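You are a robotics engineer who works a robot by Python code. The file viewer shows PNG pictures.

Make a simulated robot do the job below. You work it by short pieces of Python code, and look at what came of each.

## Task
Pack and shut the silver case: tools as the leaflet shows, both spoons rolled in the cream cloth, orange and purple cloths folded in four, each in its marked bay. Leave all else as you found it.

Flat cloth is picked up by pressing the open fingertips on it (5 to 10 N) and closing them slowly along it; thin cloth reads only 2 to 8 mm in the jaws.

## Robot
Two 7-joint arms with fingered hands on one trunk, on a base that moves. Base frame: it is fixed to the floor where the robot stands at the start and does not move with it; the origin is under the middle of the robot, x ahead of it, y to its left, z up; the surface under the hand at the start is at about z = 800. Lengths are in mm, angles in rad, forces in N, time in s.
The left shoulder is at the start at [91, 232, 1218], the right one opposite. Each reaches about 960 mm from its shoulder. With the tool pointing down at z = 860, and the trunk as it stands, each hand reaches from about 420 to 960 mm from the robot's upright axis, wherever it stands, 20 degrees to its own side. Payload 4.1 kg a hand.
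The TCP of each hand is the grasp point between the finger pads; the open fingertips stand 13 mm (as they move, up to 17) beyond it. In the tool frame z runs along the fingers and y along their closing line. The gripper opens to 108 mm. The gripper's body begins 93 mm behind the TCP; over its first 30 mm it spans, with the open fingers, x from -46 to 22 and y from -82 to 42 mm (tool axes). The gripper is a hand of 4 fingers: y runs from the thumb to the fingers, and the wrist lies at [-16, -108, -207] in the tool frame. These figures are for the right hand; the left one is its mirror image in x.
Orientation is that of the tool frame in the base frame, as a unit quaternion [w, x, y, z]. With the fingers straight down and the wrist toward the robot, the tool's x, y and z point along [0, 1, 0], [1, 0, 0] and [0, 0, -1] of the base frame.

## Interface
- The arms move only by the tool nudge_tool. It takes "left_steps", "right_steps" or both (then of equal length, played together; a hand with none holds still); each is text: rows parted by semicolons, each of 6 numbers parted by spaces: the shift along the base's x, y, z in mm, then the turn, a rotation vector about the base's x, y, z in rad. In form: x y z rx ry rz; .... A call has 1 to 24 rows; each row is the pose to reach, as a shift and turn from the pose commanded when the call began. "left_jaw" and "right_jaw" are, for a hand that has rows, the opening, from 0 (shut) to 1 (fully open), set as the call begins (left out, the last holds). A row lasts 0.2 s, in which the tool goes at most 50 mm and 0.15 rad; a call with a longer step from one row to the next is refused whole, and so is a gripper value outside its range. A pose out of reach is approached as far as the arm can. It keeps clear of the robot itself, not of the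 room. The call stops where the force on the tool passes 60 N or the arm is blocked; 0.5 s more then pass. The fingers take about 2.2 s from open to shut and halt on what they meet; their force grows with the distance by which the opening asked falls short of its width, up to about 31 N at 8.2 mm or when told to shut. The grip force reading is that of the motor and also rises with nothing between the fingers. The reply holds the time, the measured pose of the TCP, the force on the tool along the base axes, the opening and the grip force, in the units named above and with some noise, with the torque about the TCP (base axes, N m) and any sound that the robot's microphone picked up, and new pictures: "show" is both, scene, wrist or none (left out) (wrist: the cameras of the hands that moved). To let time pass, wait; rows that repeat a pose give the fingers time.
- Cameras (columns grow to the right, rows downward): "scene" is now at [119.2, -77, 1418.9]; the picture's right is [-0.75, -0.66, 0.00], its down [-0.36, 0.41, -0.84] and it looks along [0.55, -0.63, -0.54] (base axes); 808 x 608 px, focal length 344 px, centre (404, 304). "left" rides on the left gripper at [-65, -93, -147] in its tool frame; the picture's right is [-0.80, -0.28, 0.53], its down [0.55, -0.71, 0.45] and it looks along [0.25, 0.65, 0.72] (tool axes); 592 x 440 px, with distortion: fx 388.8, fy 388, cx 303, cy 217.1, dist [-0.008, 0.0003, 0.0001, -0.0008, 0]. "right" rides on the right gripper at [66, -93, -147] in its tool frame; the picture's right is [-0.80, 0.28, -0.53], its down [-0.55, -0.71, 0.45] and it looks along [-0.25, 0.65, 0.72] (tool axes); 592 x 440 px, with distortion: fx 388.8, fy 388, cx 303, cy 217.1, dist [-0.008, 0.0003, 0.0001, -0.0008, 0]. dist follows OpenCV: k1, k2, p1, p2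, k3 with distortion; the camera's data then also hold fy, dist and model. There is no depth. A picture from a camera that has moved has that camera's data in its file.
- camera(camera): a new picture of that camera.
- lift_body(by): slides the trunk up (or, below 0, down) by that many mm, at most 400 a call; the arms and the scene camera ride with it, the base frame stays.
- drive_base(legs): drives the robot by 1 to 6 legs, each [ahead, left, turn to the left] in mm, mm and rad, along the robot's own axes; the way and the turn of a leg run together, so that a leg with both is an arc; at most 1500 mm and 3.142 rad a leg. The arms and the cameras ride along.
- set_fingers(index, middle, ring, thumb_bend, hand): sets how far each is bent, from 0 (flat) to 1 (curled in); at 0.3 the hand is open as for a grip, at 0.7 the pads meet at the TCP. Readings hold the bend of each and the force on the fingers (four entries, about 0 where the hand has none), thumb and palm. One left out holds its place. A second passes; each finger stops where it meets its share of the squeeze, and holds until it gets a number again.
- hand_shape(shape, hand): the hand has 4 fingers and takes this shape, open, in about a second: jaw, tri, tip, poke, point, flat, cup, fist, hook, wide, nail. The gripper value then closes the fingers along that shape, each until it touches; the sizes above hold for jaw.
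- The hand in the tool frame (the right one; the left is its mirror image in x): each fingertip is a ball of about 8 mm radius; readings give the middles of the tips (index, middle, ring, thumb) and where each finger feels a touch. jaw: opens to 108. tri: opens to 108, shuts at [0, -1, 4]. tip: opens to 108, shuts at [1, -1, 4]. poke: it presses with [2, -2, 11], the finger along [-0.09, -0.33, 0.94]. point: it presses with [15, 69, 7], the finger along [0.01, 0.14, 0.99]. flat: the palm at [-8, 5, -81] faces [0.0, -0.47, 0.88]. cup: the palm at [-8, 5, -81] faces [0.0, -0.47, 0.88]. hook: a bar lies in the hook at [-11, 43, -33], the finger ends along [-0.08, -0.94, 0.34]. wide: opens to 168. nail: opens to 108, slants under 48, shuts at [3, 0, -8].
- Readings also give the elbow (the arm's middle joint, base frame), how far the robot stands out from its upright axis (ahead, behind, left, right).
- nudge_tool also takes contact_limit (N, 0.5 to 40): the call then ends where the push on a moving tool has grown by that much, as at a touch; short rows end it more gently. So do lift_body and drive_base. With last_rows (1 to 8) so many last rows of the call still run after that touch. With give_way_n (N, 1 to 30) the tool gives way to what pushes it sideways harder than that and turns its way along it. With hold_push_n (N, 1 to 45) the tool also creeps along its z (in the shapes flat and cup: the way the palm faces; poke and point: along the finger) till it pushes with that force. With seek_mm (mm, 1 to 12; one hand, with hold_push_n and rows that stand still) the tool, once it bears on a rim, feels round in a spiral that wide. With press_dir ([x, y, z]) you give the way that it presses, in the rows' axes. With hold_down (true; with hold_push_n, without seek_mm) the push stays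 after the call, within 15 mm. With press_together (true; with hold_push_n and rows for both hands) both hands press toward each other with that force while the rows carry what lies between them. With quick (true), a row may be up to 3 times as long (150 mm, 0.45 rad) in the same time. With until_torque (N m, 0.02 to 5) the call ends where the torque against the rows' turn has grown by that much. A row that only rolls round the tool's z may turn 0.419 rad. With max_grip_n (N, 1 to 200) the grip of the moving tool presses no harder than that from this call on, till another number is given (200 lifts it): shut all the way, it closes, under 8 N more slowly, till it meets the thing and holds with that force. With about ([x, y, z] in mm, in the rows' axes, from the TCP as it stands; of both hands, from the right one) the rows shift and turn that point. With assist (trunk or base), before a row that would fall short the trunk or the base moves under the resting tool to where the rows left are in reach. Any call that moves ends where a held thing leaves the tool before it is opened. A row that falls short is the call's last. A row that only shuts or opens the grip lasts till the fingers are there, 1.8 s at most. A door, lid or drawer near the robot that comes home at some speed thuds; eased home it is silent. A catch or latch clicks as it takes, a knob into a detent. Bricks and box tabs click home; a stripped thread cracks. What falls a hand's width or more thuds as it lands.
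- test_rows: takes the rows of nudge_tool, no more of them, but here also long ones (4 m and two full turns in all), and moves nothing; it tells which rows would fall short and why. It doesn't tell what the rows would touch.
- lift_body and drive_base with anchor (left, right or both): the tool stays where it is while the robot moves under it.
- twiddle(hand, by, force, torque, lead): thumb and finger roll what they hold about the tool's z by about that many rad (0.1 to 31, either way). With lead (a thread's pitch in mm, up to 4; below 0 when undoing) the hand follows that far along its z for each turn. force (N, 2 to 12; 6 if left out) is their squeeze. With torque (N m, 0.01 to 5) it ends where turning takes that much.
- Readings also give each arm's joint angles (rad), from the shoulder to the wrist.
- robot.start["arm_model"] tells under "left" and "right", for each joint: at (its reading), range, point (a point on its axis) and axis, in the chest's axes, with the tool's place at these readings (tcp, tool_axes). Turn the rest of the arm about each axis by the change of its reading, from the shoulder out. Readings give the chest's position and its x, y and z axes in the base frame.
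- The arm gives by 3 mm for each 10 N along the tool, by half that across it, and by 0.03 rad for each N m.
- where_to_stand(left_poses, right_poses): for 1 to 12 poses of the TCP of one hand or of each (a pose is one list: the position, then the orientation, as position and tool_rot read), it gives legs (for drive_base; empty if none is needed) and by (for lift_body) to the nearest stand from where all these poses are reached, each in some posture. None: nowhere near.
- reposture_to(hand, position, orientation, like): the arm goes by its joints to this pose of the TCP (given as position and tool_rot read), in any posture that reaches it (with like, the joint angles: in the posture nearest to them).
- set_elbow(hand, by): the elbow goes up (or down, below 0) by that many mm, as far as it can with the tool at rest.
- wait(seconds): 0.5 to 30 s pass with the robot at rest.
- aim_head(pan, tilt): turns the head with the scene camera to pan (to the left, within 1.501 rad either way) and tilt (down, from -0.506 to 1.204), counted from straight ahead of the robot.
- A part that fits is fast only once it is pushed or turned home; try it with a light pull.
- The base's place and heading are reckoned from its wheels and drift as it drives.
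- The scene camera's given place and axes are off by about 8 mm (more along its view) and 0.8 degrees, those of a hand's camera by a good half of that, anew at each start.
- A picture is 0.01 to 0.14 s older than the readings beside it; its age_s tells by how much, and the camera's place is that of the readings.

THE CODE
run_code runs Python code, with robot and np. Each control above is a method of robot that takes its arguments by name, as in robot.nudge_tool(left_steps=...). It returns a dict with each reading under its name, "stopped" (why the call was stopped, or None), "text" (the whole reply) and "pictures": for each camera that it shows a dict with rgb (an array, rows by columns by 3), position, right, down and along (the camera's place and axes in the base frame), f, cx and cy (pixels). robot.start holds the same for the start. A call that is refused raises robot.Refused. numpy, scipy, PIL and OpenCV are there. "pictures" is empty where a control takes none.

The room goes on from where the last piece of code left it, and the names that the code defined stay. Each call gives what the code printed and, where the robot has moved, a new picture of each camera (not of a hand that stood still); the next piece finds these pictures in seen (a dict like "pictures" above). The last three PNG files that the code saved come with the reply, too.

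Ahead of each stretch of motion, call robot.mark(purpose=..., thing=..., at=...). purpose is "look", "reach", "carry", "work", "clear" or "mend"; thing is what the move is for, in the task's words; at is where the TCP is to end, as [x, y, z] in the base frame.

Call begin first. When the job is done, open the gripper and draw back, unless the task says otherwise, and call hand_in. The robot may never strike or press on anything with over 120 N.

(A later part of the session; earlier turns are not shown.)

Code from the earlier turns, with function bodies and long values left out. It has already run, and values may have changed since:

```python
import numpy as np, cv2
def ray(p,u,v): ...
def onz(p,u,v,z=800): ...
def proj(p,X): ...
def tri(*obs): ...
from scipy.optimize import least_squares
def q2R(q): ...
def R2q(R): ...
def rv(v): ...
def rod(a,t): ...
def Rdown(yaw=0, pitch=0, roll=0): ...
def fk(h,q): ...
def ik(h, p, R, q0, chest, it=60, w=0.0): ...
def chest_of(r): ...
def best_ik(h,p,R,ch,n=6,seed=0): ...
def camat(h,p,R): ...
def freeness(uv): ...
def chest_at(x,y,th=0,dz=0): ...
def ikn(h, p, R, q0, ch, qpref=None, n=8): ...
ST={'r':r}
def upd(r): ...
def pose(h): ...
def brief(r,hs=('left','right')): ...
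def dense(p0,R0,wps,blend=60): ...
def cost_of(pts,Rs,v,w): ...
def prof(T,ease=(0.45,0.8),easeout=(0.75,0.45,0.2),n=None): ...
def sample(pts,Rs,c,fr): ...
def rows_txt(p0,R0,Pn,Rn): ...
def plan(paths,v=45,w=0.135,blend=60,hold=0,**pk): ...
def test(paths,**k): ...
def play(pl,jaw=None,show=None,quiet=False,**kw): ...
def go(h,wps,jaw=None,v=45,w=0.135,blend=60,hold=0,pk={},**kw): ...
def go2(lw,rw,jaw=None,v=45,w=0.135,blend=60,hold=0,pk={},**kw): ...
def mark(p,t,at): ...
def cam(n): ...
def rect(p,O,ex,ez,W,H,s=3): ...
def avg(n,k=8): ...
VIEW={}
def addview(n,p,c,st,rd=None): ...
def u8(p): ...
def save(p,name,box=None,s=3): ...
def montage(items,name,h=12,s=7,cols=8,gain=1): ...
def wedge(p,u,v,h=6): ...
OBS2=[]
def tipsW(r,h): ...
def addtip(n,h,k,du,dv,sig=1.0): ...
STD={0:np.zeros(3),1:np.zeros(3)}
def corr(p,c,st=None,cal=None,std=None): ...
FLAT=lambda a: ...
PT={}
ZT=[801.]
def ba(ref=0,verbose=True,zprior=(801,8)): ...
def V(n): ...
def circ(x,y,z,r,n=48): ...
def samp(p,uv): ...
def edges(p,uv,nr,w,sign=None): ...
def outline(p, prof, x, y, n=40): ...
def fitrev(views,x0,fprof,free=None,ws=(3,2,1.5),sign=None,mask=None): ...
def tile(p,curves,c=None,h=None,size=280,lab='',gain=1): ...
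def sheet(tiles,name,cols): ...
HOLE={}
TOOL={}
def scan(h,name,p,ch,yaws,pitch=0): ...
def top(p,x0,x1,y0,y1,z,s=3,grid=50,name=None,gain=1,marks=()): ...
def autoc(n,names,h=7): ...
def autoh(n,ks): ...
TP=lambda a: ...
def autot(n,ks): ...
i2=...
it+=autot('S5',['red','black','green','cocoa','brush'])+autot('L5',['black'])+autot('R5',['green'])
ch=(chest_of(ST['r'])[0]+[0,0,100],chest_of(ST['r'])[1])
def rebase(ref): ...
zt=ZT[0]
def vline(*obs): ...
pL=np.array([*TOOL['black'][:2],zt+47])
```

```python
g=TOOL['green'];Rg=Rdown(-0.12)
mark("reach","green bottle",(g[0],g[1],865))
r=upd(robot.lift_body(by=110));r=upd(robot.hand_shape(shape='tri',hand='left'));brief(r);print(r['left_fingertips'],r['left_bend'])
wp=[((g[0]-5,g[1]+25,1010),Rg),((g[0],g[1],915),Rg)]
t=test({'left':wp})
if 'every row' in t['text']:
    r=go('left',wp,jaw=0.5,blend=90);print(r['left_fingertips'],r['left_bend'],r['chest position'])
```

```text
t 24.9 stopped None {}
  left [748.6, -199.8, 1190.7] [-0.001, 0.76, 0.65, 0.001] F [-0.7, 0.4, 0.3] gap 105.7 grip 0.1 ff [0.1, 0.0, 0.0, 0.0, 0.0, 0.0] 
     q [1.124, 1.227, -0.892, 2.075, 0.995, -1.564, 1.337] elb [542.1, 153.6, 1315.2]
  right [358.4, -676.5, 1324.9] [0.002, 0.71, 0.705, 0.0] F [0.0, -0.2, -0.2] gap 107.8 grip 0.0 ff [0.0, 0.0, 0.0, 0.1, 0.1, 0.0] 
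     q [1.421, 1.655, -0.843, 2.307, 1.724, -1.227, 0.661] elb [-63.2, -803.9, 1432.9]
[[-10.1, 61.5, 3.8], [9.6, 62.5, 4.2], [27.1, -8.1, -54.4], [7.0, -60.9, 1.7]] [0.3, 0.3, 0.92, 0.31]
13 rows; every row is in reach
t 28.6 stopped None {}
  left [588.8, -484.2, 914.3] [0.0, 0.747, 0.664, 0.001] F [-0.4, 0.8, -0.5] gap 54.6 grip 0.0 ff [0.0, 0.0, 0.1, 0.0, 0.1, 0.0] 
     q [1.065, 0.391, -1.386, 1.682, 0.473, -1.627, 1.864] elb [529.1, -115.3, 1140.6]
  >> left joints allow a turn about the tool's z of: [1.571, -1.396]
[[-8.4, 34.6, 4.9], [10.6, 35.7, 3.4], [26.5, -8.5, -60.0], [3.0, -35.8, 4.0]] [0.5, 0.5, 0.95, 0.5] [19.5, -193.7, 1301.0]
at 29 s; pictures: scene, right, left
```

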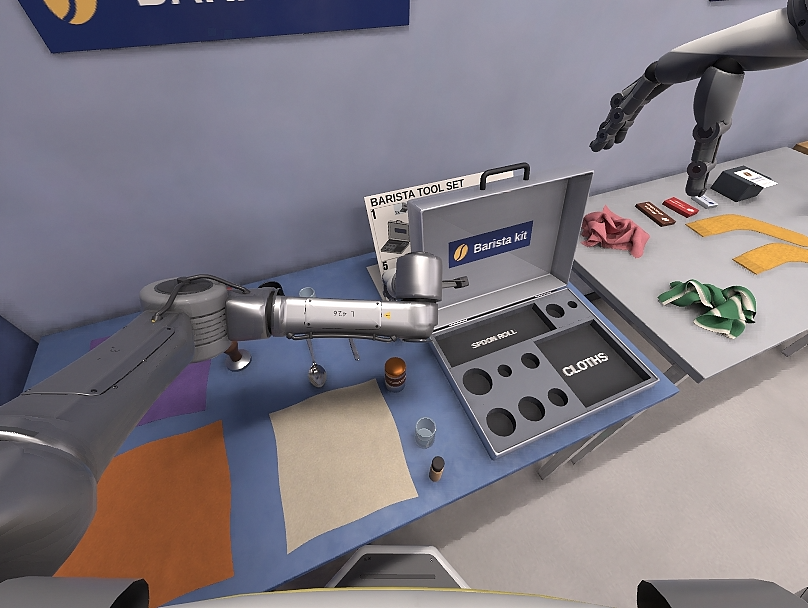

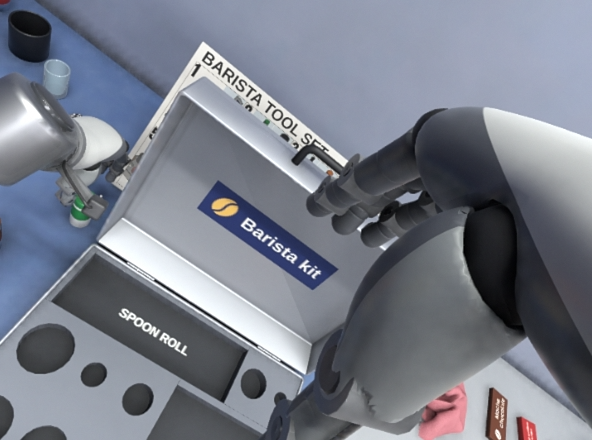

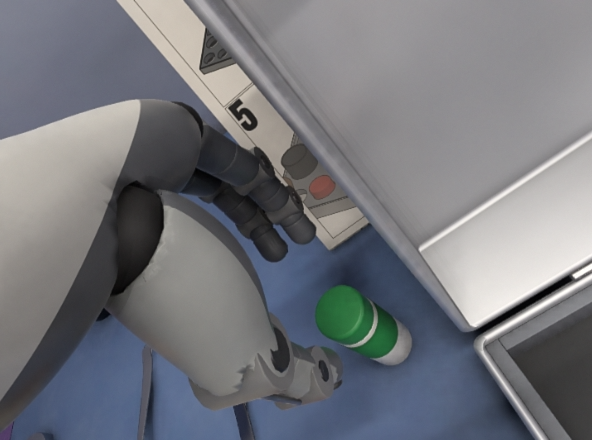

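```python
def C(n,k=1):
    p=avg(n,k) if k>1 else cam(n); return corr(p,n)
addview('L6',avg('left',3),'left',2,ST['r']);addview('S6',avg('scene',3),'scene',2,ST['r']);addview('R6',avg('right',3),'right',2,ST['r'])
p=V('L6');x,e=fitrev([p],TOOL['green'],TP,free=[0,1],ws=(10,5,2,1.5));print(x,e,TOOL['green'])
x2,e=fitrev([p],x,TP,free=[0,1,2,3,4],ws=(2,1.5));print(x2,e)
sheet([tile(p,[circ(g[0],g[1],z,r_) for z,r_ in TP(TOOL['green'])],size=500),tile(p,[circ(x2[0],x2[1],z,r_) for z,r_ in TP(x2)],size=500)],'a.png',2)
print(pose('left')[0])
```

```text
[ 587.61 -486.59   14.32   76.48   13.85] 0.4346444606066484 [ 589.54 -485.98   14.32   76.48   13.85]
[ 587.64 -486.58   14.55   75.56   14.74] 0.13439424208013406
[ 588.8 -484.2  914.3]
at 29 s; pictures: a.png
```

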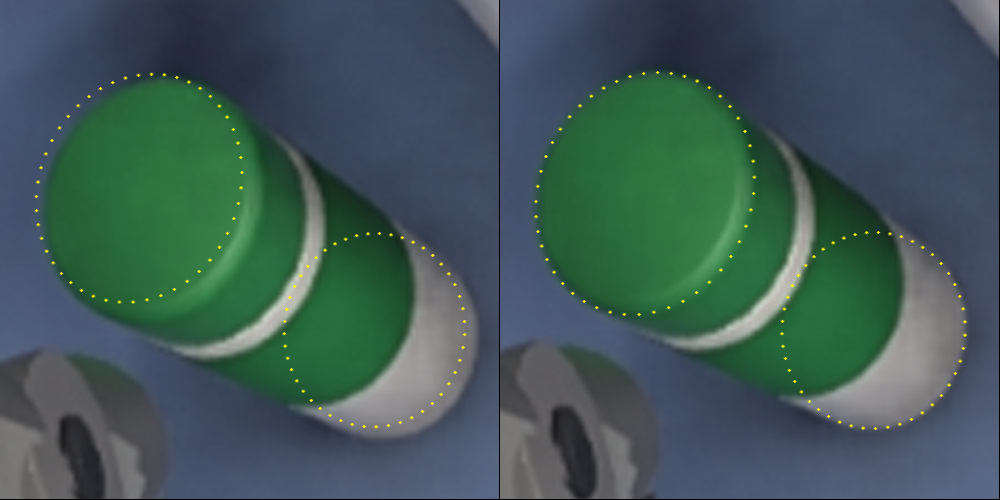

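```python
def grasp(h,xy,z,R,f=10,off=None,v=25):
    off=np.array([1.0 if h=='left' else -0.7,1.0,0]) if off is None else np.array(off)
    p=np.array([xy[0],xy[1],z])-R@off
    r=go(h,[(p,R)],v=v,quiet=True)
    if r['stopped']: return r
    r=upd(robot.nudge_tool(**{h+'_steps':'0 0 0 0 0 0',h+'_jaw':0.0},max_grip_n=f));brief(r,(h,));print(r[h+'_fingertips']);return r
r=grasp('left',(587.8,-486.5),864,Rg,10)
```

```text
t 31.8 stopped None {}
  left [587.1, -488.2, 863.7] [0.0, 0.75, 0.662, 0.001] F [-0.4, 1.2, 0.4] gap 22.2 grip 6.9 ff [2.6, 2.7, 0.0, 0.0, 5.4, 0.1] 
     q [1.021, 0.349, -1.445, 1.578, 0.421, -1.536, 1.88] elb [517.2, -120.5, 1120.5]
  >> left joints allow a turn about the tool's z of: [1.571, -1.571]
[[-9.7, 14.4, 5.7], [8.9, 17.9, 3.9], [27.5, -7.2, -61.8], [0.8, -22.9, 3.5]]
at 32 s; pictures: scene, left
```

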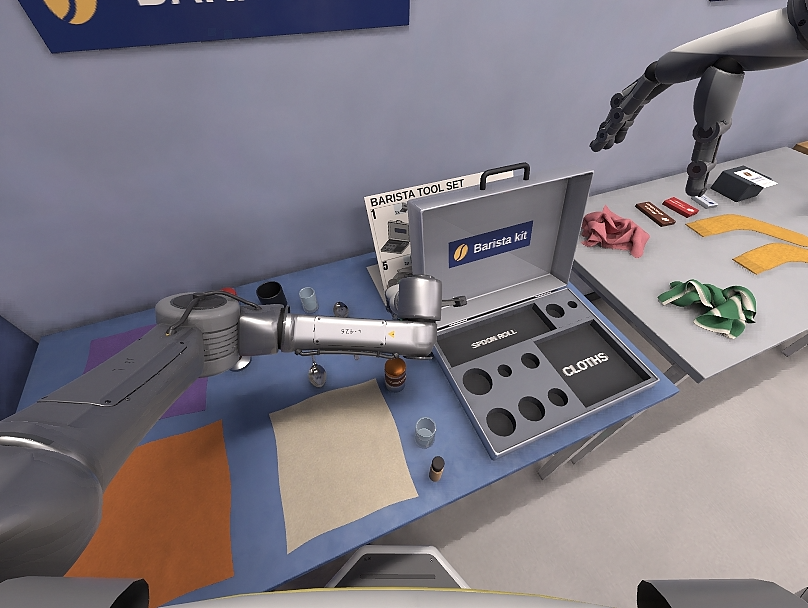

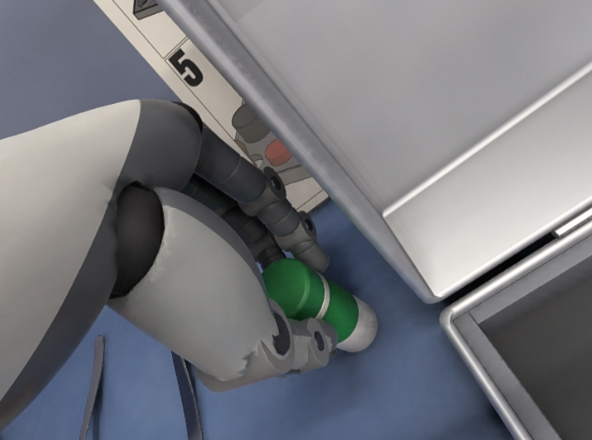

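```python
HB=HOLE['B'];Rp=Rdown(-0.95)
mark("carry","green bottle",(HB[0],HB[1],869))
off=np.array([0.9,-1.5,0]);p=np.array([HB[0],HB[1],906])-Rp@off
wp=[((585,-488,925),Rg,30),((485,-500,945),Rdown(-0.3)),((p[0],p[1],935),Rp,30),(p,Rp)]
t=test({'left':wp})
if 'every row' in t['text']:
    r=go('left',wp,v=40,hold=1);print(r['left_fingertips'])
```

```text
12 rows; every row is in reach
t 34.9 stopped None {}
  left [388.9, -644.5, 906.5] [0.001, 0.952, 0.306, -0.001] F [0.6, -0.2, 0.2] gap 19.3 grip 10.2 ff [5.3, 5.8, 0.0, 0.0, 10.2, 0.0] 
     q [1.194, 0.075, -1.555, 1.571, 0.478, -1.237, 1.466] elb [475.9, -232.7, 1149.3]
  >> left joints allow a turn about the tool's z of: [1.047, -1.047]
[[-10.8, 13.7, 5.4], [8.9, 17.9, 3.9], [26.7, -3.7, -71.4], [0.6, -22.4, 2.5]]
at 35 s; pictures: scene, left
```

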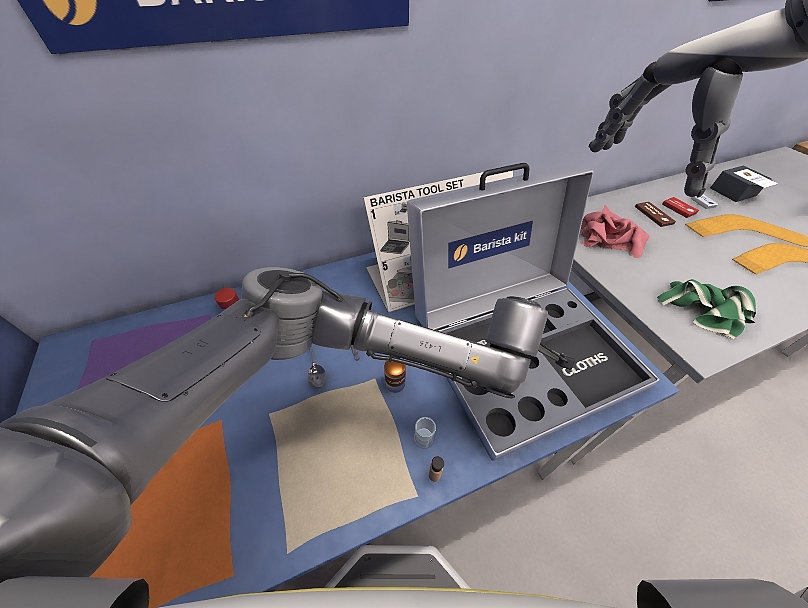

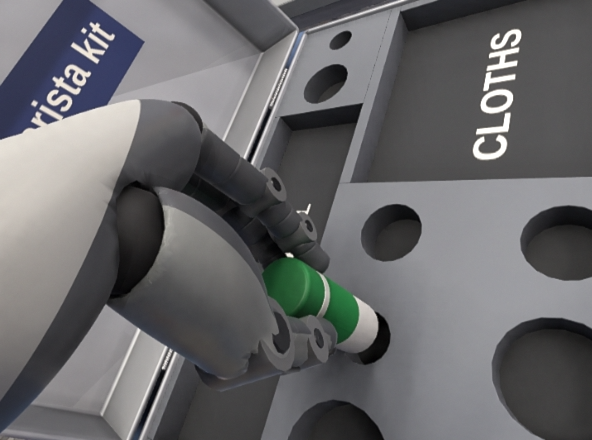

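```python
addview('L7',avg('left',3),'left',2,ST['r']);p=V('L7')
def holeshift(p,ks):
    D=[]
    for k in ks:
        x,e=fitrev([p],HOLE[k],lambda a:[(a[2],a[3])],free=[0,1,2],ws=(8,4,2,1.5),sign=1);x2,e2=fitrev([p],HOLE[k],lambda a:[(a[2],a[3])],free=[0,1],ws=(8,4,2,1.5),sign=1)
        print(k,x[:3]-HOLE[k][:3],round(e,2),'|',x2[:2]-HOLE[k][:2],round(e2,2));D.append(x2[:2]-HOLE[k][:2])
    return np.array(D)
holeshift(p,'CEFGH')
tp,Rt=pose('left');zb=tp[2]-(863.7-zt);c=tp+Rt@off
def arcfit(p,x0,pts):
    # fit xy of a circle (z,r fixed) to picked picture points
    W=np.array([onz(p,u,v,x0[2])[:2] for u,v in pts]);s=least_squares(lambda a:np.linalg.norm(W-a,axis=1)-x0[3],x0[:2]);return s.x,np.abs(s.fun).max()
sheet([tile(p,[circ(c[0],c[1],zb,14.5),circ(c[0],c[1],zb+75.5,14.5),circ(*HB)],size=900)],'a.png',1);print(c,zb)
```

```text
C [-2.63  1.61  2.43] 0.06 | [-1.56  0.51] 0.27
E [-1.63  0.82  0.92] 0.24 | [-1.45  0.64] 0.27
F [-1.91  1.6   2.17] 0.11 | [-1.63  0.66] 0.22
G [-2.19  1.3   0.84] 0.09 | [-1.46  0.33] 0.08
H [-1.36  0.05 -0.15] 0.06 | [-1.49  0.25] 0.06
[ 388.76 -642.76  906.5 ] 844.0645968057273
at 35 s; pictures: a.png
```

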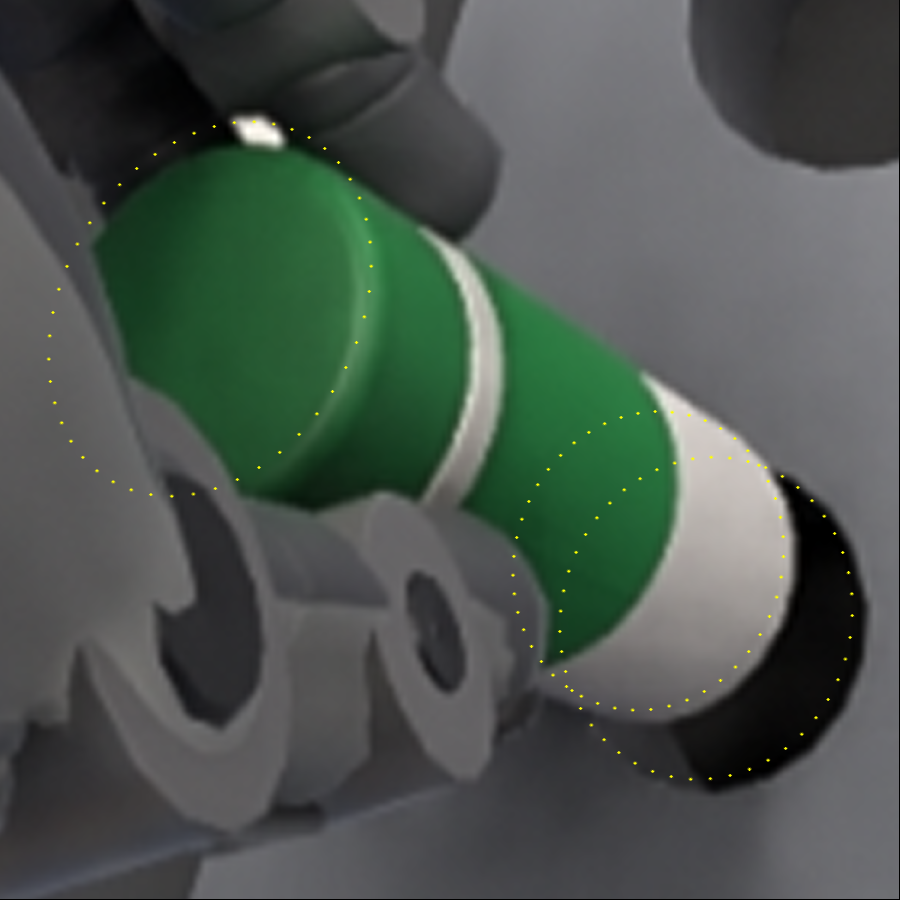

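```python
def now():
    r=robot.camera(camera='scene');return upd(r)
r=now();print(r.get('left_position'),r.get('left_tool_rot'))
def footfit(p,c,zb,rad,ang=(-70,70),ws=(6,3,1.5),sign=None,ext=None):
    x=np.array(c[:2],float)
    d=proj(p,[x[0],x[1],zb-10])-proj(p,[x[0],x[1],zb]);a0=np.arctan2(d[1],d[0]);t=a0+np.radians(np.linspace(*ang,25));nr=np.c_[np.cos(t),np.sin(t)]
    for w in ws:
        uv=proj(p,circ(*x,zb,rad,360)).T;uv=uv[(uv@nr.T).argmax(0)];s,ok=edges(p,uv,nr,w,sign);dd=(uv*nr).sum(1)+s
        f=least_squares(lambda a:((proj(p,circ(*a,zb,rad,360)).T@nr.T).max(0)-dd)[ok],x,loss='cauchy',f_scale=0.5);x=f.x
    return x,float(np.median(np.abs(f.fun)))
ft,e=footfit(p,c,zb,14.55);print(ft,e)
hb=HB[:2]+[-1.5,0.5];d=hb-ft;print(d)
def insert(h,d,zend,lim=5,zmid=None):
    tp,Rt=pose(h);zmid=tp[2]-7 if zmid is None else zmid
    a=np.array([tp[0]+d[0],tp[1]+d[1],zmid]);b=np.array([a[0],a[1],zend])
    n=int(np.ceil((a[2]-b[2])/5));Pn=[a]+[a+(b-a)*(i+1)/n for i in range(n)]
    r=play({h:(np.array(Pn),np.array([Rt]*len(Pn)))},contact_limit=lim);return r
if np.linalg.norm(d)<4: r=insert('left',d,864.5)
```

```text
None None
[ 387.58 -641.99] 0.07871402755534973
[-0.95  2.12]
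t 37.2 stopped stopped in row 8 (left hand): the force on the tool changed by as much as was asked; the commanded pose now lies on the row's line, as far along as the tool got {}
  left [386.0, -640.2, 870.6] [0.0, 0.952, 0.306, -0.002] F [0.5, -0.6, 1.2] gap 20.9 grip 10.3 ff [5.3, 4.9, 0.0, 0.0, 9.7, 0.1] 
     q [1.138, 0.056, -1.588, 1.508, 0.428, -1.19, 1.466] elb [464.1, -227.3, 1131.9]
  >> left joints allow a turn about the tool's z of: [0.873, -0.873]
  >> stopped in row 8 (left hand): the force on the tool changed by as much as was asked; the commanded pose now lies on the row's line, as far along as the tool got
at 37 s; pictures: scene, left
```

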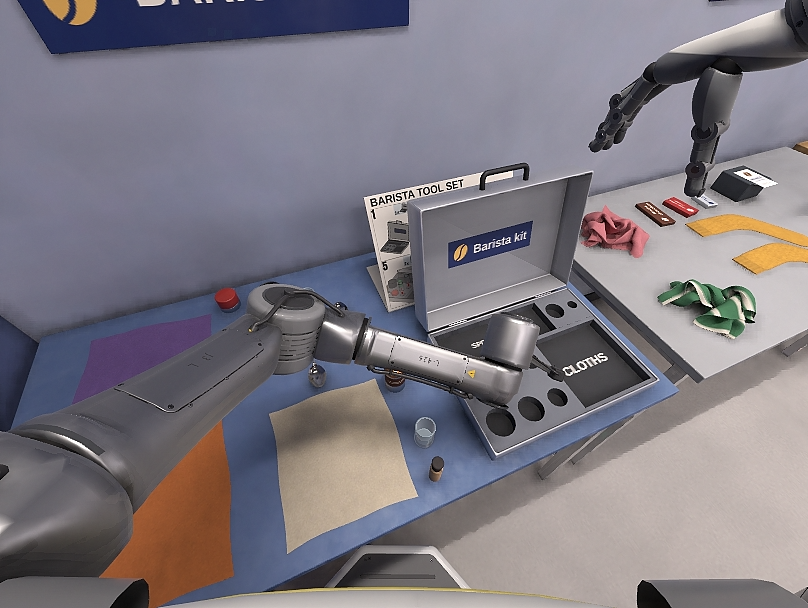

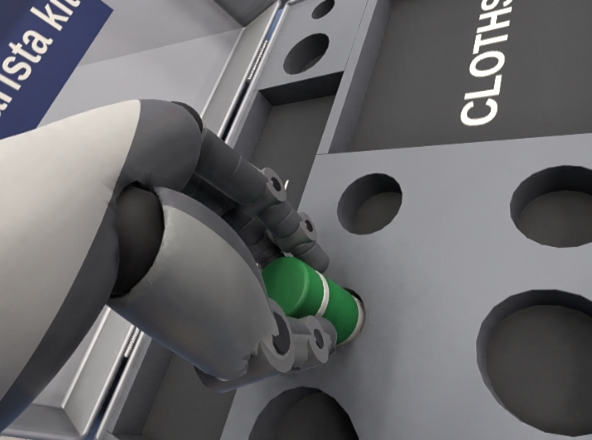

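```python
p=C('left',2)
sheet([tile(p,[circ(HOLE[k][0]-1.5,HOLE[k][1]+0.5,z,HOLE[k][3]) for z in(831.5,808)],size=450,gain=1.8) for k in 'CE'],'a.png',2)
def release(h,j):
    r=upd(robot.nudge_tool(**{h+'_steps':'0 0 0 0 0 0',h+'_jaw':float(j)}));return r
tp,Rt=pose('left');mark("clear","green bottle",tp+[0,0,70]);r=release('left',0.42)
b=TOOL['black'];Rg=Rdown(-0.35);mark("reach","black cup",(b[0],b[1],851))
wp=[(tp+[0,0,85],Rt,50),((500,-430,985),Rdown(-0.7),120),((b[0]-15,b[1]-5,960),Rg,50),((b[0]-1,b[1],905),Rg)]
t=test({'left':wp})
if 'every row' in t['text']: r=go('left',wp,jaw=0.85)
p=C('left',2);x,e=fitrev([p],b,TP,free=[0,1],ws=(10,5,2,1.5));print(x,e,b)
sheet([tile(p,[circ(x[0],x[1],z,r_) for z,r_ in TP(x)],size=500,gain=1.5)],'b.png',1)
```

```text
19 rows; every row is in reach
t 43.6 stopped None {}
  left [833.5, -212.8, 904.1] [-0.001, 0.819, 0.574, -0.001] F [0.7, -0.2, 0.0] gap 93.0 grip 0.0 ff [0.0, 0.0, 0.1, 0.1, 0.0, 0.1] 
     q [0.944, 1.004, -1.312, 1.545, 0.665, -0.846, 1.227] elb [546.1, 113.7, 1208.4]
  >> left joints allow a turn about the tool's z of: [0.524, -1.92]
[ 834.49 -213.29   31.65   61.15   31.82] 0.21270573695601058 [ 834.8  -214.02   31.65   61.15   31.82]
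at 44 s; pictures: scene, left, a.png, b.png
```

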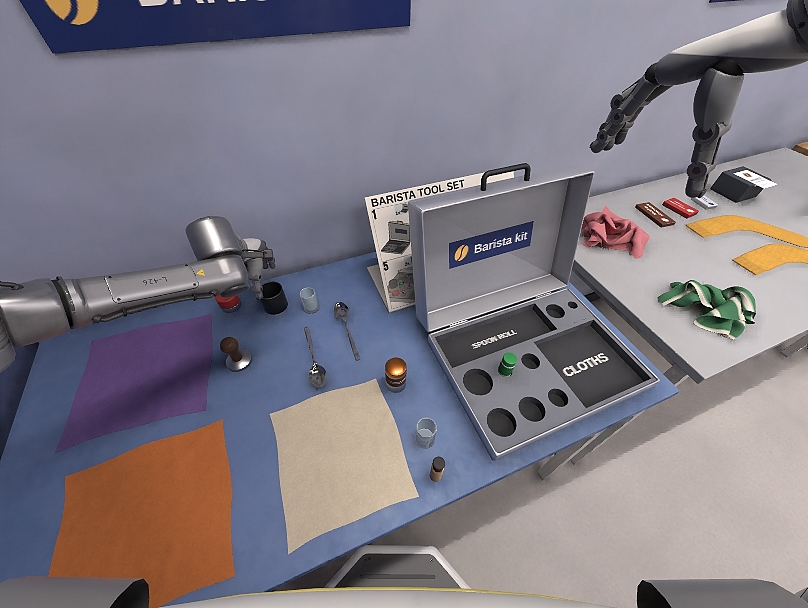

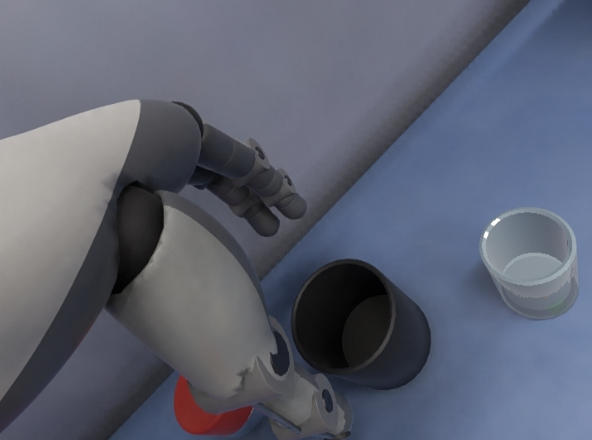

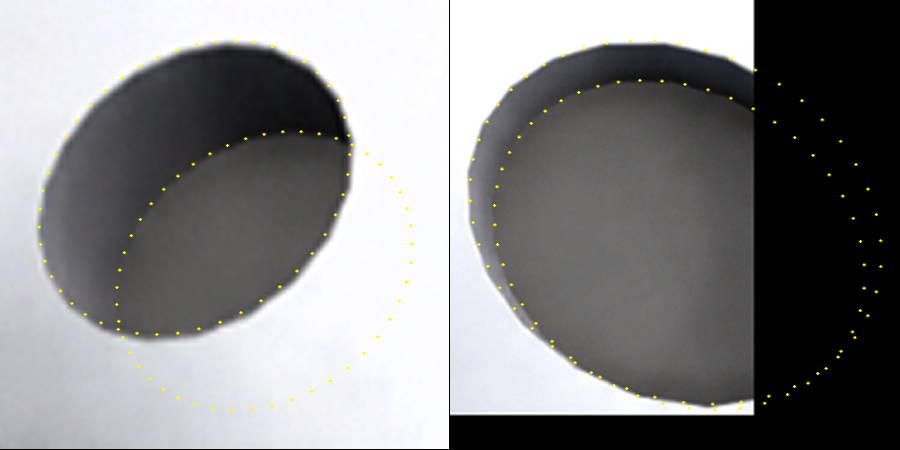

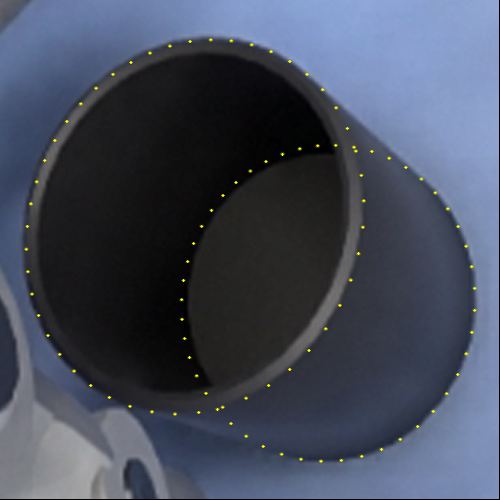

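```python
r=grasp('left',x[:2],850,Rg,14,off=(1.3,0,0))
def held(h,name,x0):
    p=C(h,2);x,e=fitrev([p],x0,TP,free=[0,1],ws=(5,2,1.5));ft,e2=footfit(p,x0[:2],zt,x0[2]);tp,Rt=pose(h)
    o=Rt.T@(np.array([ft[0],ft[1],zt])-tp);print(name,'sil',x[:2],round(e,2),'foot',ft,round(e2,2),'foot in tool',o);return o
fo=held('left','black',x)
def hover(h,k,fo,Rp,mid,lift=65,v=42,zh=843):
    tp,Rt=pose(h);H=HOLE[k];p=np.array([H[0],H[1],zh])-Rp@fo
    wp=[(tp+[0,0,lift],Rt,40)]+mid+[(p+[0,0,40],Rp,35),(p,Rp)]
    t=test({h:wp})
    if 'every row' in t['text']:
        r=go(h,wp,v=v,hold=1);return r
if r['left_finger_gap']>50 and not r['stopped']:
    mark("carry","black cup",(HOLE['A'][0],HOLE['A'][1],857))
    r=hover('left','A',fo,Rdown(-0.6),[((560,-380,975),Rdown(-0.5),150)],lift=90)
```

```text
t 46.9 stopped None {}
  left [834.1, -215.6, 851.4] [-0.001, 0.819, 0.574, -0.001] F [-0.8, -0.4, 0.5] gap 57.9 grip 14.1 ff [2.4, 2.1, 0.0, 0.1, 4.6, 0.0] 
     q [0.892, 0.925, -1.335, 1.426, 0.595, -0.768, 1.251] elb [542.2, 94.0, 1177.3]
  >> left joints allow a turn about the tool's z of: [0.524, -1.745]
[[-9.4, 33.3, 3.7], [9.8, 33.9, 4.2], [27.5, -7.6, -60.7], [4.0, -41.4, 2.1]]
black sil [ 830.88 -211.82] 0.15 foot [ 830.85 -211.77] 0.15 foot in tool [ 2.52 -4.22 50.15]
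18 rows; every row is in reach
t 52.2 stopped None {}
  left [395.1, -572.8, 891.9] [-0.001, 0.885, 0.465, 0.002] F [0.0, 0.0, -0.6] gap 53.7 grip 13.7 ff [7.7, 6.5, 0.0, 0.1, 13.7, 0.0] 
     q [1.084, 0.131, -1.56, 1.735, 0.377, -1.559, 1.758] elb [481.8, -197.0, 1118.3]
  >> left joints allow a turn about the tool's z of: [1.396, -1.571]
at 52 s; pictures: scene, left
```

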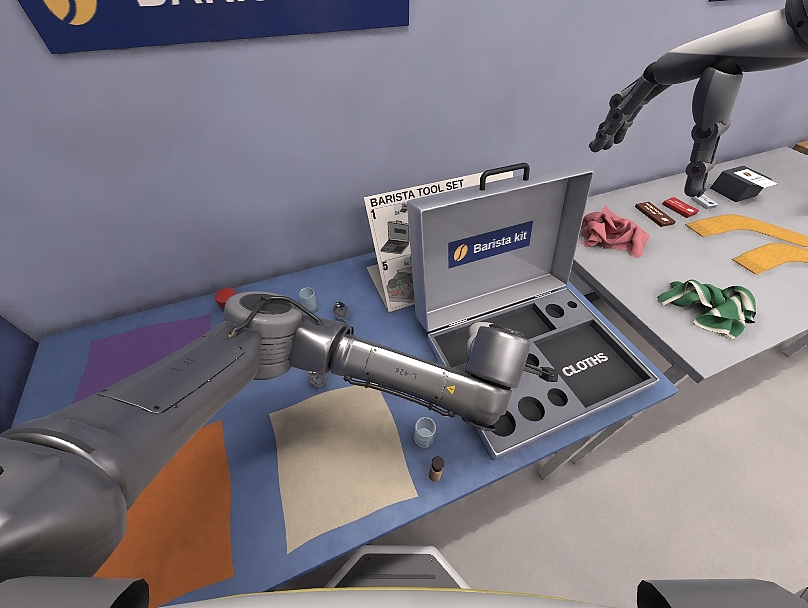

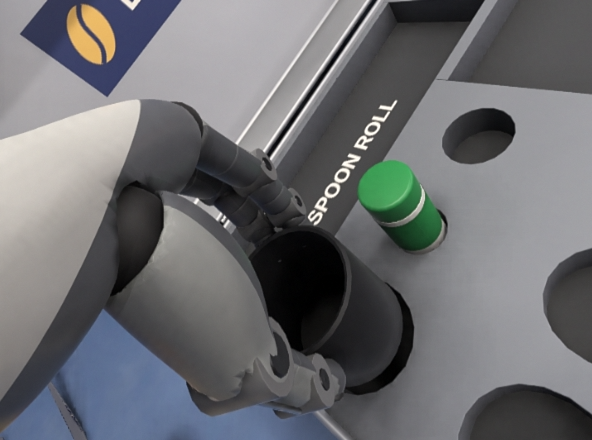

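```python
def check(h,k,fo,rad,hh,others,rtop=None,gain=2):
    p=C(h,3);D=holeshift(p,others);sh=np.median(D,0);tp,Rt=pose(h);c=tp+Rt@fo
    ft,e=footfit(p,c,c[2],rad,ws=(4,2,1.5));H=HOLE[k];hb=H[:2]+sh
    hb2,e2=footfit(p,hb,831.3,H[3],ang=(-50,50),ws=(3,2,1.5),sign=1)
    print('pred',c,'foot',ft,round(e,2),'hole',hb,'direct',hb2,round(e2,2),'d',hb-ft,hb2-ft)
    sheet([tile(p,[circ(*ft,c[2],rad),circ(*ft,c[2]+hh,rtop or rad),circ(*hb,831.3,H[3])],size=800,gain=gain)],'a.png',1)
    return hb-ft,hb2-ft
d,d2=check('left','A',fo,31.65,61.2,'CE')
```

```text
C [-2.09  1.55  1.18] 0.1 | [-1.55  0.77] 0.16
E [-0.94  0.56 -0.42] 0.08 | [-1.03  0.66] 0.08
pred [ 393.18 -568.15  841.77] foot [ 392.61 -569.83] 0.09 hole [ 391.3  -568.89] direct [ 391.09 -569.2 ] 0.23 d [-1.31  0.94] [-1.52  0.63]
at 52 s; pictures: a.png
```

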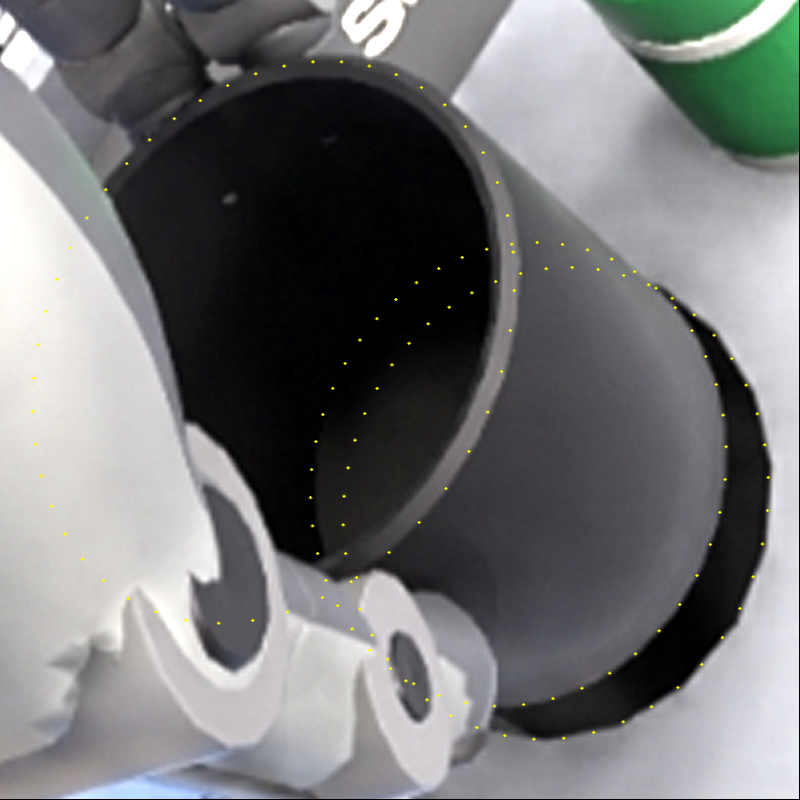

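```python
r=insert('left',(-1.2,1.2),808+fo[2]-4);print('foot z',r['left_position'][2]-fo[2])
```

```text
t 53.8 stopped stopped in row 5 (left hand): the force on the tool changed by as much as was asked; the commanded pose now lies on the row's line, as far along as the tool got {}
  left [393.9, -571.4, 877.5] [-0.001, 0.885, 0.465, 0.002] F [-0.3, -0.2, -0.9] gap 54.0 grip 13.7 ff [7.9, 6.4, 0.0, 0.0, 13.7, 0.1] 
     q [1.061, 0.126, -1.574, 1.709, 0.354, -1.538, 1.758] elb [474.5, -196.0, 1112.3]
  >> left joints allow a turn about the tool's z of: [2.967, -1.571]
  >> stopped in row 5 (left hand): the force on the tool changed by as much as was asked; the commanded pose now lies on the row's line, as far along as the tool got
foot z 827.3538717529657
at 54 s; pictures: scene, left
```

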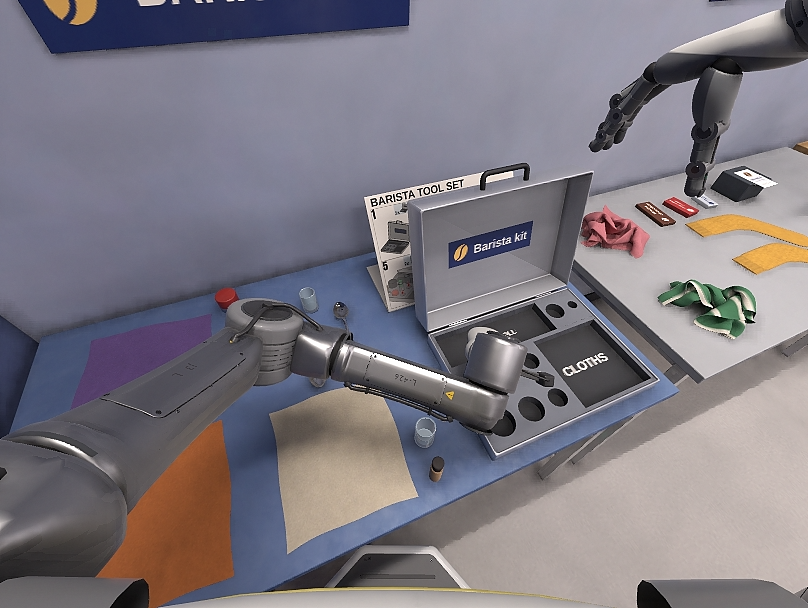

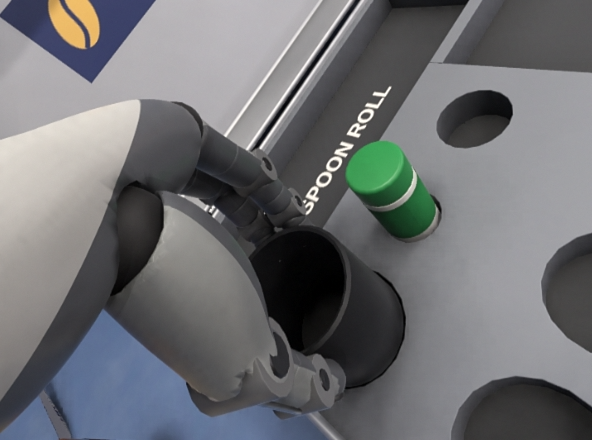

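```python
p=C('left',3);D=holeshift(p,'CE');tp,Rt=pose('left');c=tp+Rt@fo
sheet([tile(p,[circ(392.6-1.2,-569.83+1.4,c[2],31.65,24),circ(391.2,-569,831.3,32.93,24)],size=900,gain=2)],'a.png',1)
```

```text
C [-1.52  0.93  1.91] 0.11 | [-0.54 -0.42] 0.27
E [-0.13 -0.34 -0.25] 0.04 | [-0.19 -0.21] 0.07
at 54 s; pictures: a.png
```

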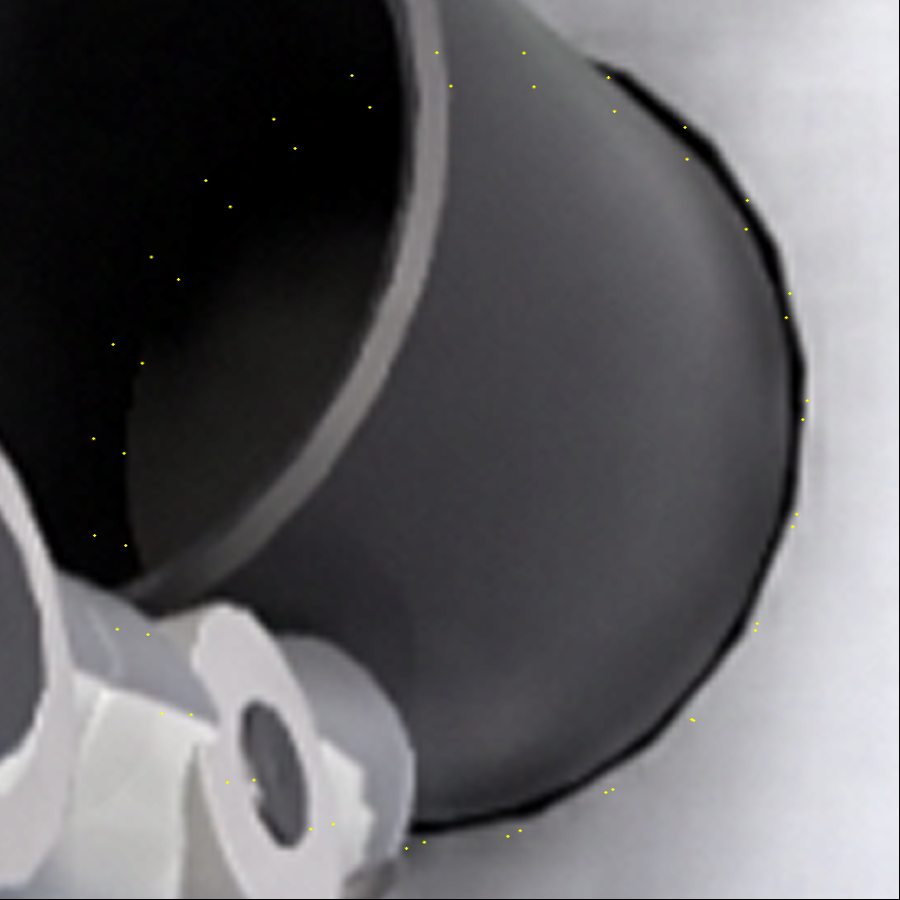

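```python
r=insert('left',(0.3,-0.4),808+fo[2]-4,lim=9,zmid=874);print('foot z',r['left_position'][2]-fo[2])
```

```text
t 55.6 stopped stopped in row 5 (left hand): the force on the tool changed by as much as was asked; the commanded pose now lies on the row's line, as far along as the tool got {}
  left [393.4, -571.9, 859.9] [0.0, 0.885, 0.465, 0.003] F [0.2, -0.1, 0.8] gap 54.1 grip 13.9 ff [7.9, 6.5, 0.1, 0.0, 13.4, 0.1] 
     q [1.035, 0.113, -1.593, 1.667, 0.326, -1.504, 1.758] elb [465.2, -191.4, 1101.9]
  >> left joints allow a turn about the tool's z of: [2.967, -1.571]
  >> stopped in row 5 (left hand): the force on the tool changed by as much as was asked; the commanded pose now lies on the row's line, as far along as the tool got
foot z 809.7538717529657
at 56 s; pictures: scene, left
```

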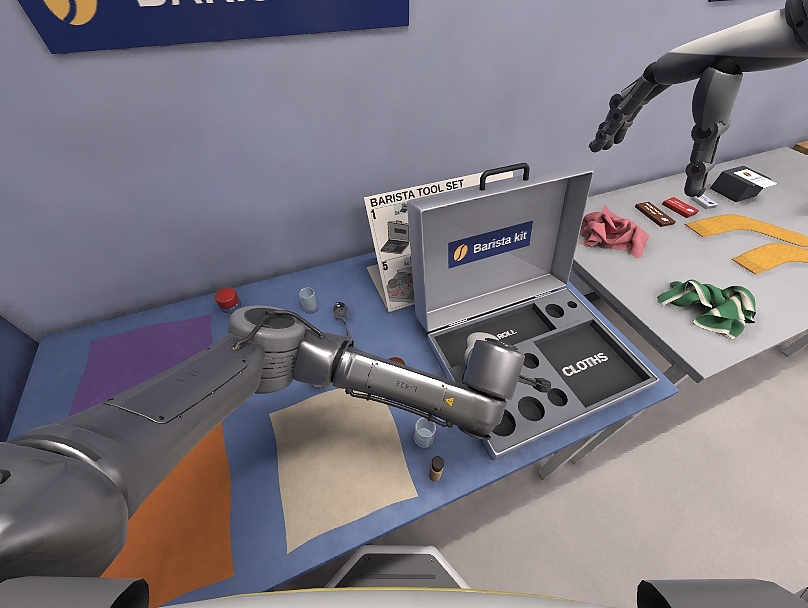

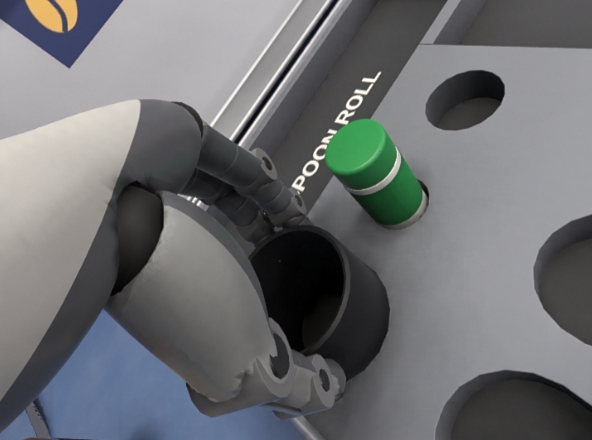

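```python
def plan(paths,v=45,w=0.135,blend=60,hold=0,delay={},**pk):
    D={h:dense(*pose(h),wps,blend) for h,wps in paths.items()}
    Cs={h:cost_of(*D[h],v,w) for h in D}
    F={h:np.r_[[0]*delay.get(h,0),prof(Cs[h][-1],**pk)] for h in D}
    if not delay:
        f=max(F.values(),key=len);F={h:f for h in D}
    n=max(len(f) for f in F.values())+hold
    return {h:sample(*D[h],Cs[h],np.r_[F[h],[1]*(n-len(F[h]))]) for h in D}
tp,Rt=pose('left');mark("clear","black cup",tp+[0,0,70]);r=release('left',0.74)
br=TOOL['brush'];Rb=Rdown(-0.3);rd=TOOL['red'];Rr=Rdown(-0.06)
mark("reach","brush",(br[0],br[1],858))
r=upd(robot.hand_shape(shape='tri',hand='right'))
lw=[(tp+[0,0,85],Rt,50),((560,-370,990),Rdown(-0.4),120),((rd[0]-25,rd[1]-15,960),Rr,50),((rd[0]-2,rd[1],900),Rr)]
rw=[((br[0]+10,br[1]-50,1040),Rb,100),((br[0],br[1],915),Rb)]
t=test({'left':lw,'right':rw},delay={'right':6})
if 'every row' in t['text']: r=go2(lw,rw,jaw=(0.74,0.42),pk=dict(delay={'right':6}));print(r['chest position'])
```

```text
20 rows; right hand would fall short: row 9, 10, 11, 12, 13, 14, 15, 16, 17, 18, 19, 20 (row 9: joint 4 at its end (1 is at the shoulder); short by 20.0 mm and 0.017 rad; the last pose is in reach with the trunk moved by 50.0 mm; with assist the robot looks for a place from which the rows are in reach)
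at 58 s; pictures: scene, left
```

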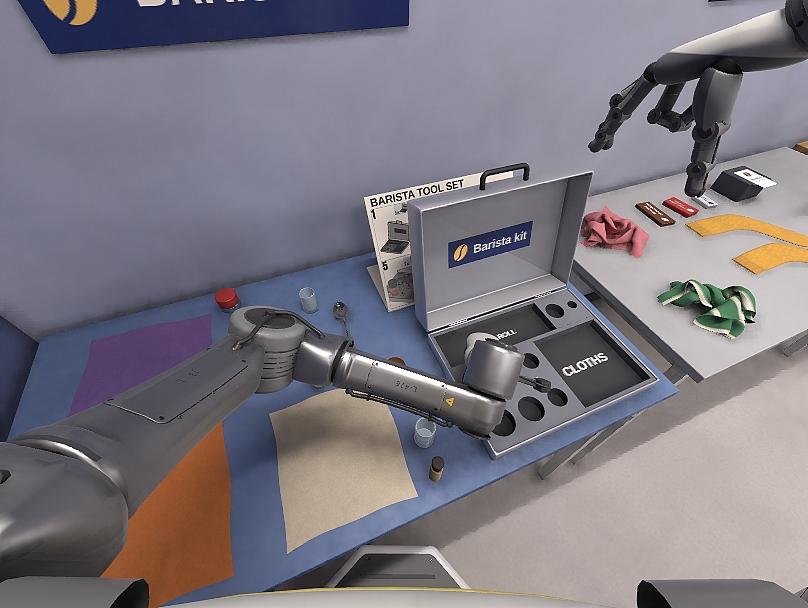

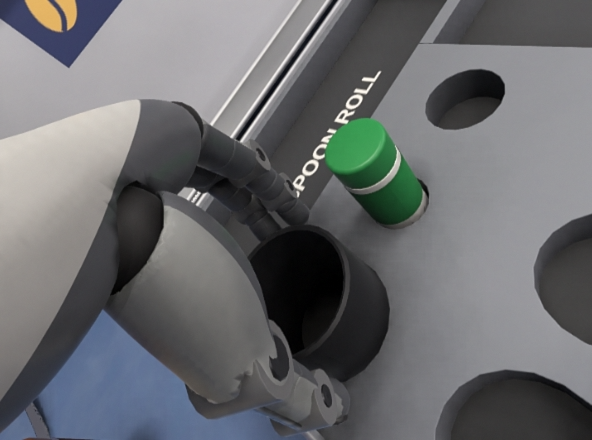

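```python
tp,Rt=pose('left');mark("clear","black cup",tp+[0,0,100])
r=upd(robot.lift_body(by=100));brief(r);print(r['trunk travel left (down, up)'])
lw=[((560,-370,1000),Rdown(-0.4),120),((rd[0]-50,rd[1]-25,990),Rr)]
for yaw in(-0.3,0.0,-0.6):
    Rb=Rdown(yaw);rw=[((480,-600,1180),Rdown(yaw/2),150),((br[0]+30,br[1]-25,965),Rb,40),((br[0],br[1],915),Rb)]
    t=test({'left':lw,'right':rw},delay={'right':2})
    if 'every row' in t['text']: break
if 'every row' in t['text']:
    mark("reach","brush",(br[0],br[1],858))
    r=go2(lw,rw,jaw=(0.74,0.42),pk=dict(delay={'right':2}));print(r['chest position'],yaw)
```

```text
t 59.8 stopped None {}
  left [395.1, -572.4, 958.1] [-0.001, 0.885, 0.465, 0.002] F [-0.1, 0.0, 0.1] gap 79.8 grip 0.1 ff [0.1, 0.0, 0.0, 0.0, 0.1, 0.0] 
     q [1.035, 0.113, -1.593, 1.667, 0.326, -1.506, 1.758] elb [467.3, -193.0, 1201.0]
  right [358.6, -679.0, 1425.4] [0.001, 0.71, 0.704, 0.001] F [-0.2, 0.8, 0.2] gap 105.4 grip 0.1 ff [0.1, 0.0, 0.0, 0.0, 0.0, 0.0] 
     q [1.435, 1.651, -0.855, 2.306, 1.724, -1.23, 0.665] elb [-63.4, -802.7, 1533.6]
[-910.0, 30.0]
19 rows; every row is in reach
t 64.6 stopped None {}
  left [836.1, -128.6, 991.5] [0.005, 0.728, 0.685, -0.001] F [0.0, -0.5, 0.3] gap 79.8 grip 0.2 ff [0.0, 0.0, 0.0, 0.1, 0.0, 0.0] 
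     q [0.888, 1.112, -1.358, 1.599, 0.572, -0.915, 1.538] elb [532.2, 152.6, 1319.9]
  right [274.7, -394.8, 916.8] [0.002, 0.802, 0.597, -0.002] F [0.3, 0.2, 0.6] gap 44.0 grip 0.1 ff [0.1, 0.0, 0.0, 0.1, 0.1, 0.0] 
     q [0.492, 0.658, -1.756, 2.297, -0.3, -1.635, 1.693] elb [48.2, -692.0, 1125.6]
  >> left joints allow a turn about the tool's z of: [0.698, -1.92]
  >> right joints allow a turn about the tool's z of: [1.222, -4.363]
[22.0, -191.9, 1402.3] -0.3
at 65 s; pictures: scene, right, left
```

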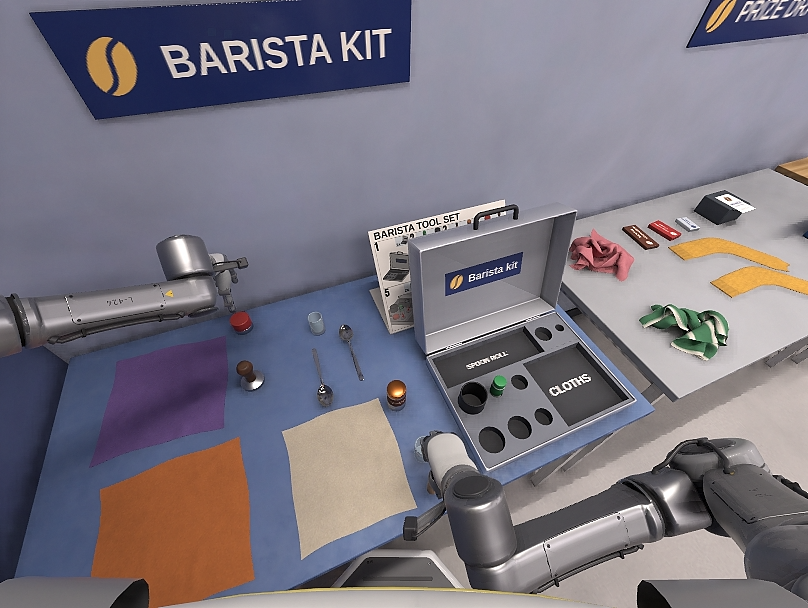

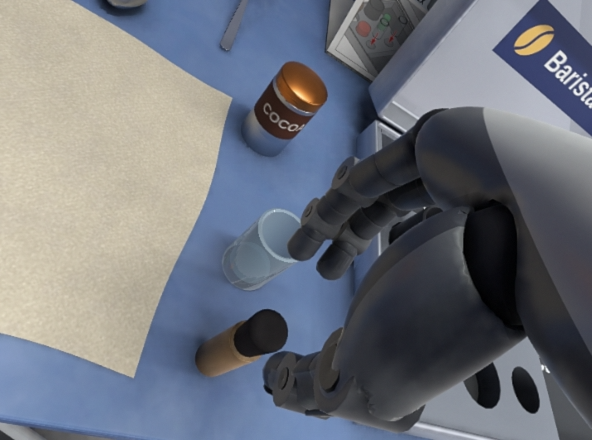

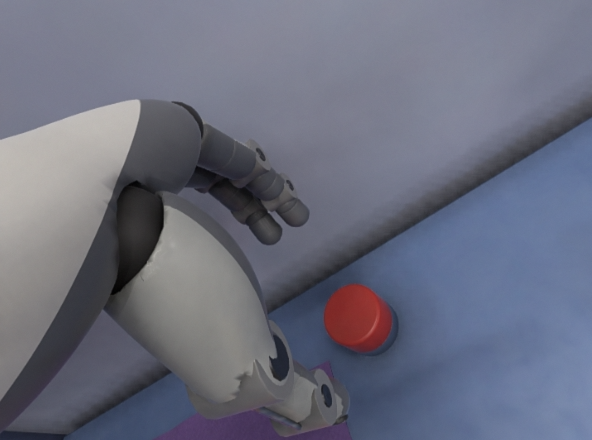

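```python
addview('R7',avg('right',3),'right',2,ST['r']);p=V('R7')
for k in('brush','cocoa'):
    x,e=fitrev([p],TOOL[k],TP,free=[0,1],ws=(10,5,2,1.5));ft,e2=footfit(p,x[:2],zt,x[2]);print(k,x,e,ft,e2,TOOL[k])
x,e=fitrev([p],TOOL['brush'],TP,free=[0,1],ws=(10,5,2,1.5))
x2,e=fitrev([p],x,TP,ws=(2,1.5));print(x2,e)
gl,e=fitrev([p],TOOL['glass2'],TP,free=[0,1],ws=(6,3,1.5));print(gl,e)
sheet([tile(p,[circ(x2[0],x2[1],z,r_) for z,r_ in TP(x2)]+[circ(x2[0],x2[1],zt+58,x2[2])],size=600,gain=1.5),tile(p,[circ(gl[0],gl[1],z,r_) for z,r_ in TP(gl)],size=600,gain=1.3)],'a.png',2)
print(ST['r']['right_fingertips'])
```

```text
brush [ 270.   -394.98   10.95   80.03   10.88] 0.29487648987931436 [ 270.05 -395.33] 0.132255671900964 [ 271.03 -395.49   10.95   80.03   10.88]
cocoa [ 479.29 -409.97   23.     75.94   22.48] 0.14806530640913707 [ 479.36 -410.02] 0.1081544016108964 [ 481.26 -410.29   23.     75.94   22.48]
[ 270.45 -395.72   11.45   78.56   10.87] 0.07443201951275569
[ 342.41 -410.77   20.06   57.05   18.76] 0.4443645413117423
[[9.3, 29.6, 3.9], [-10.7, 29.8, 4.4], [-27.8, -7.7, -60.4], [-2.8, -29.3, 2.3]]
at 65 s; pictures: a.png
```

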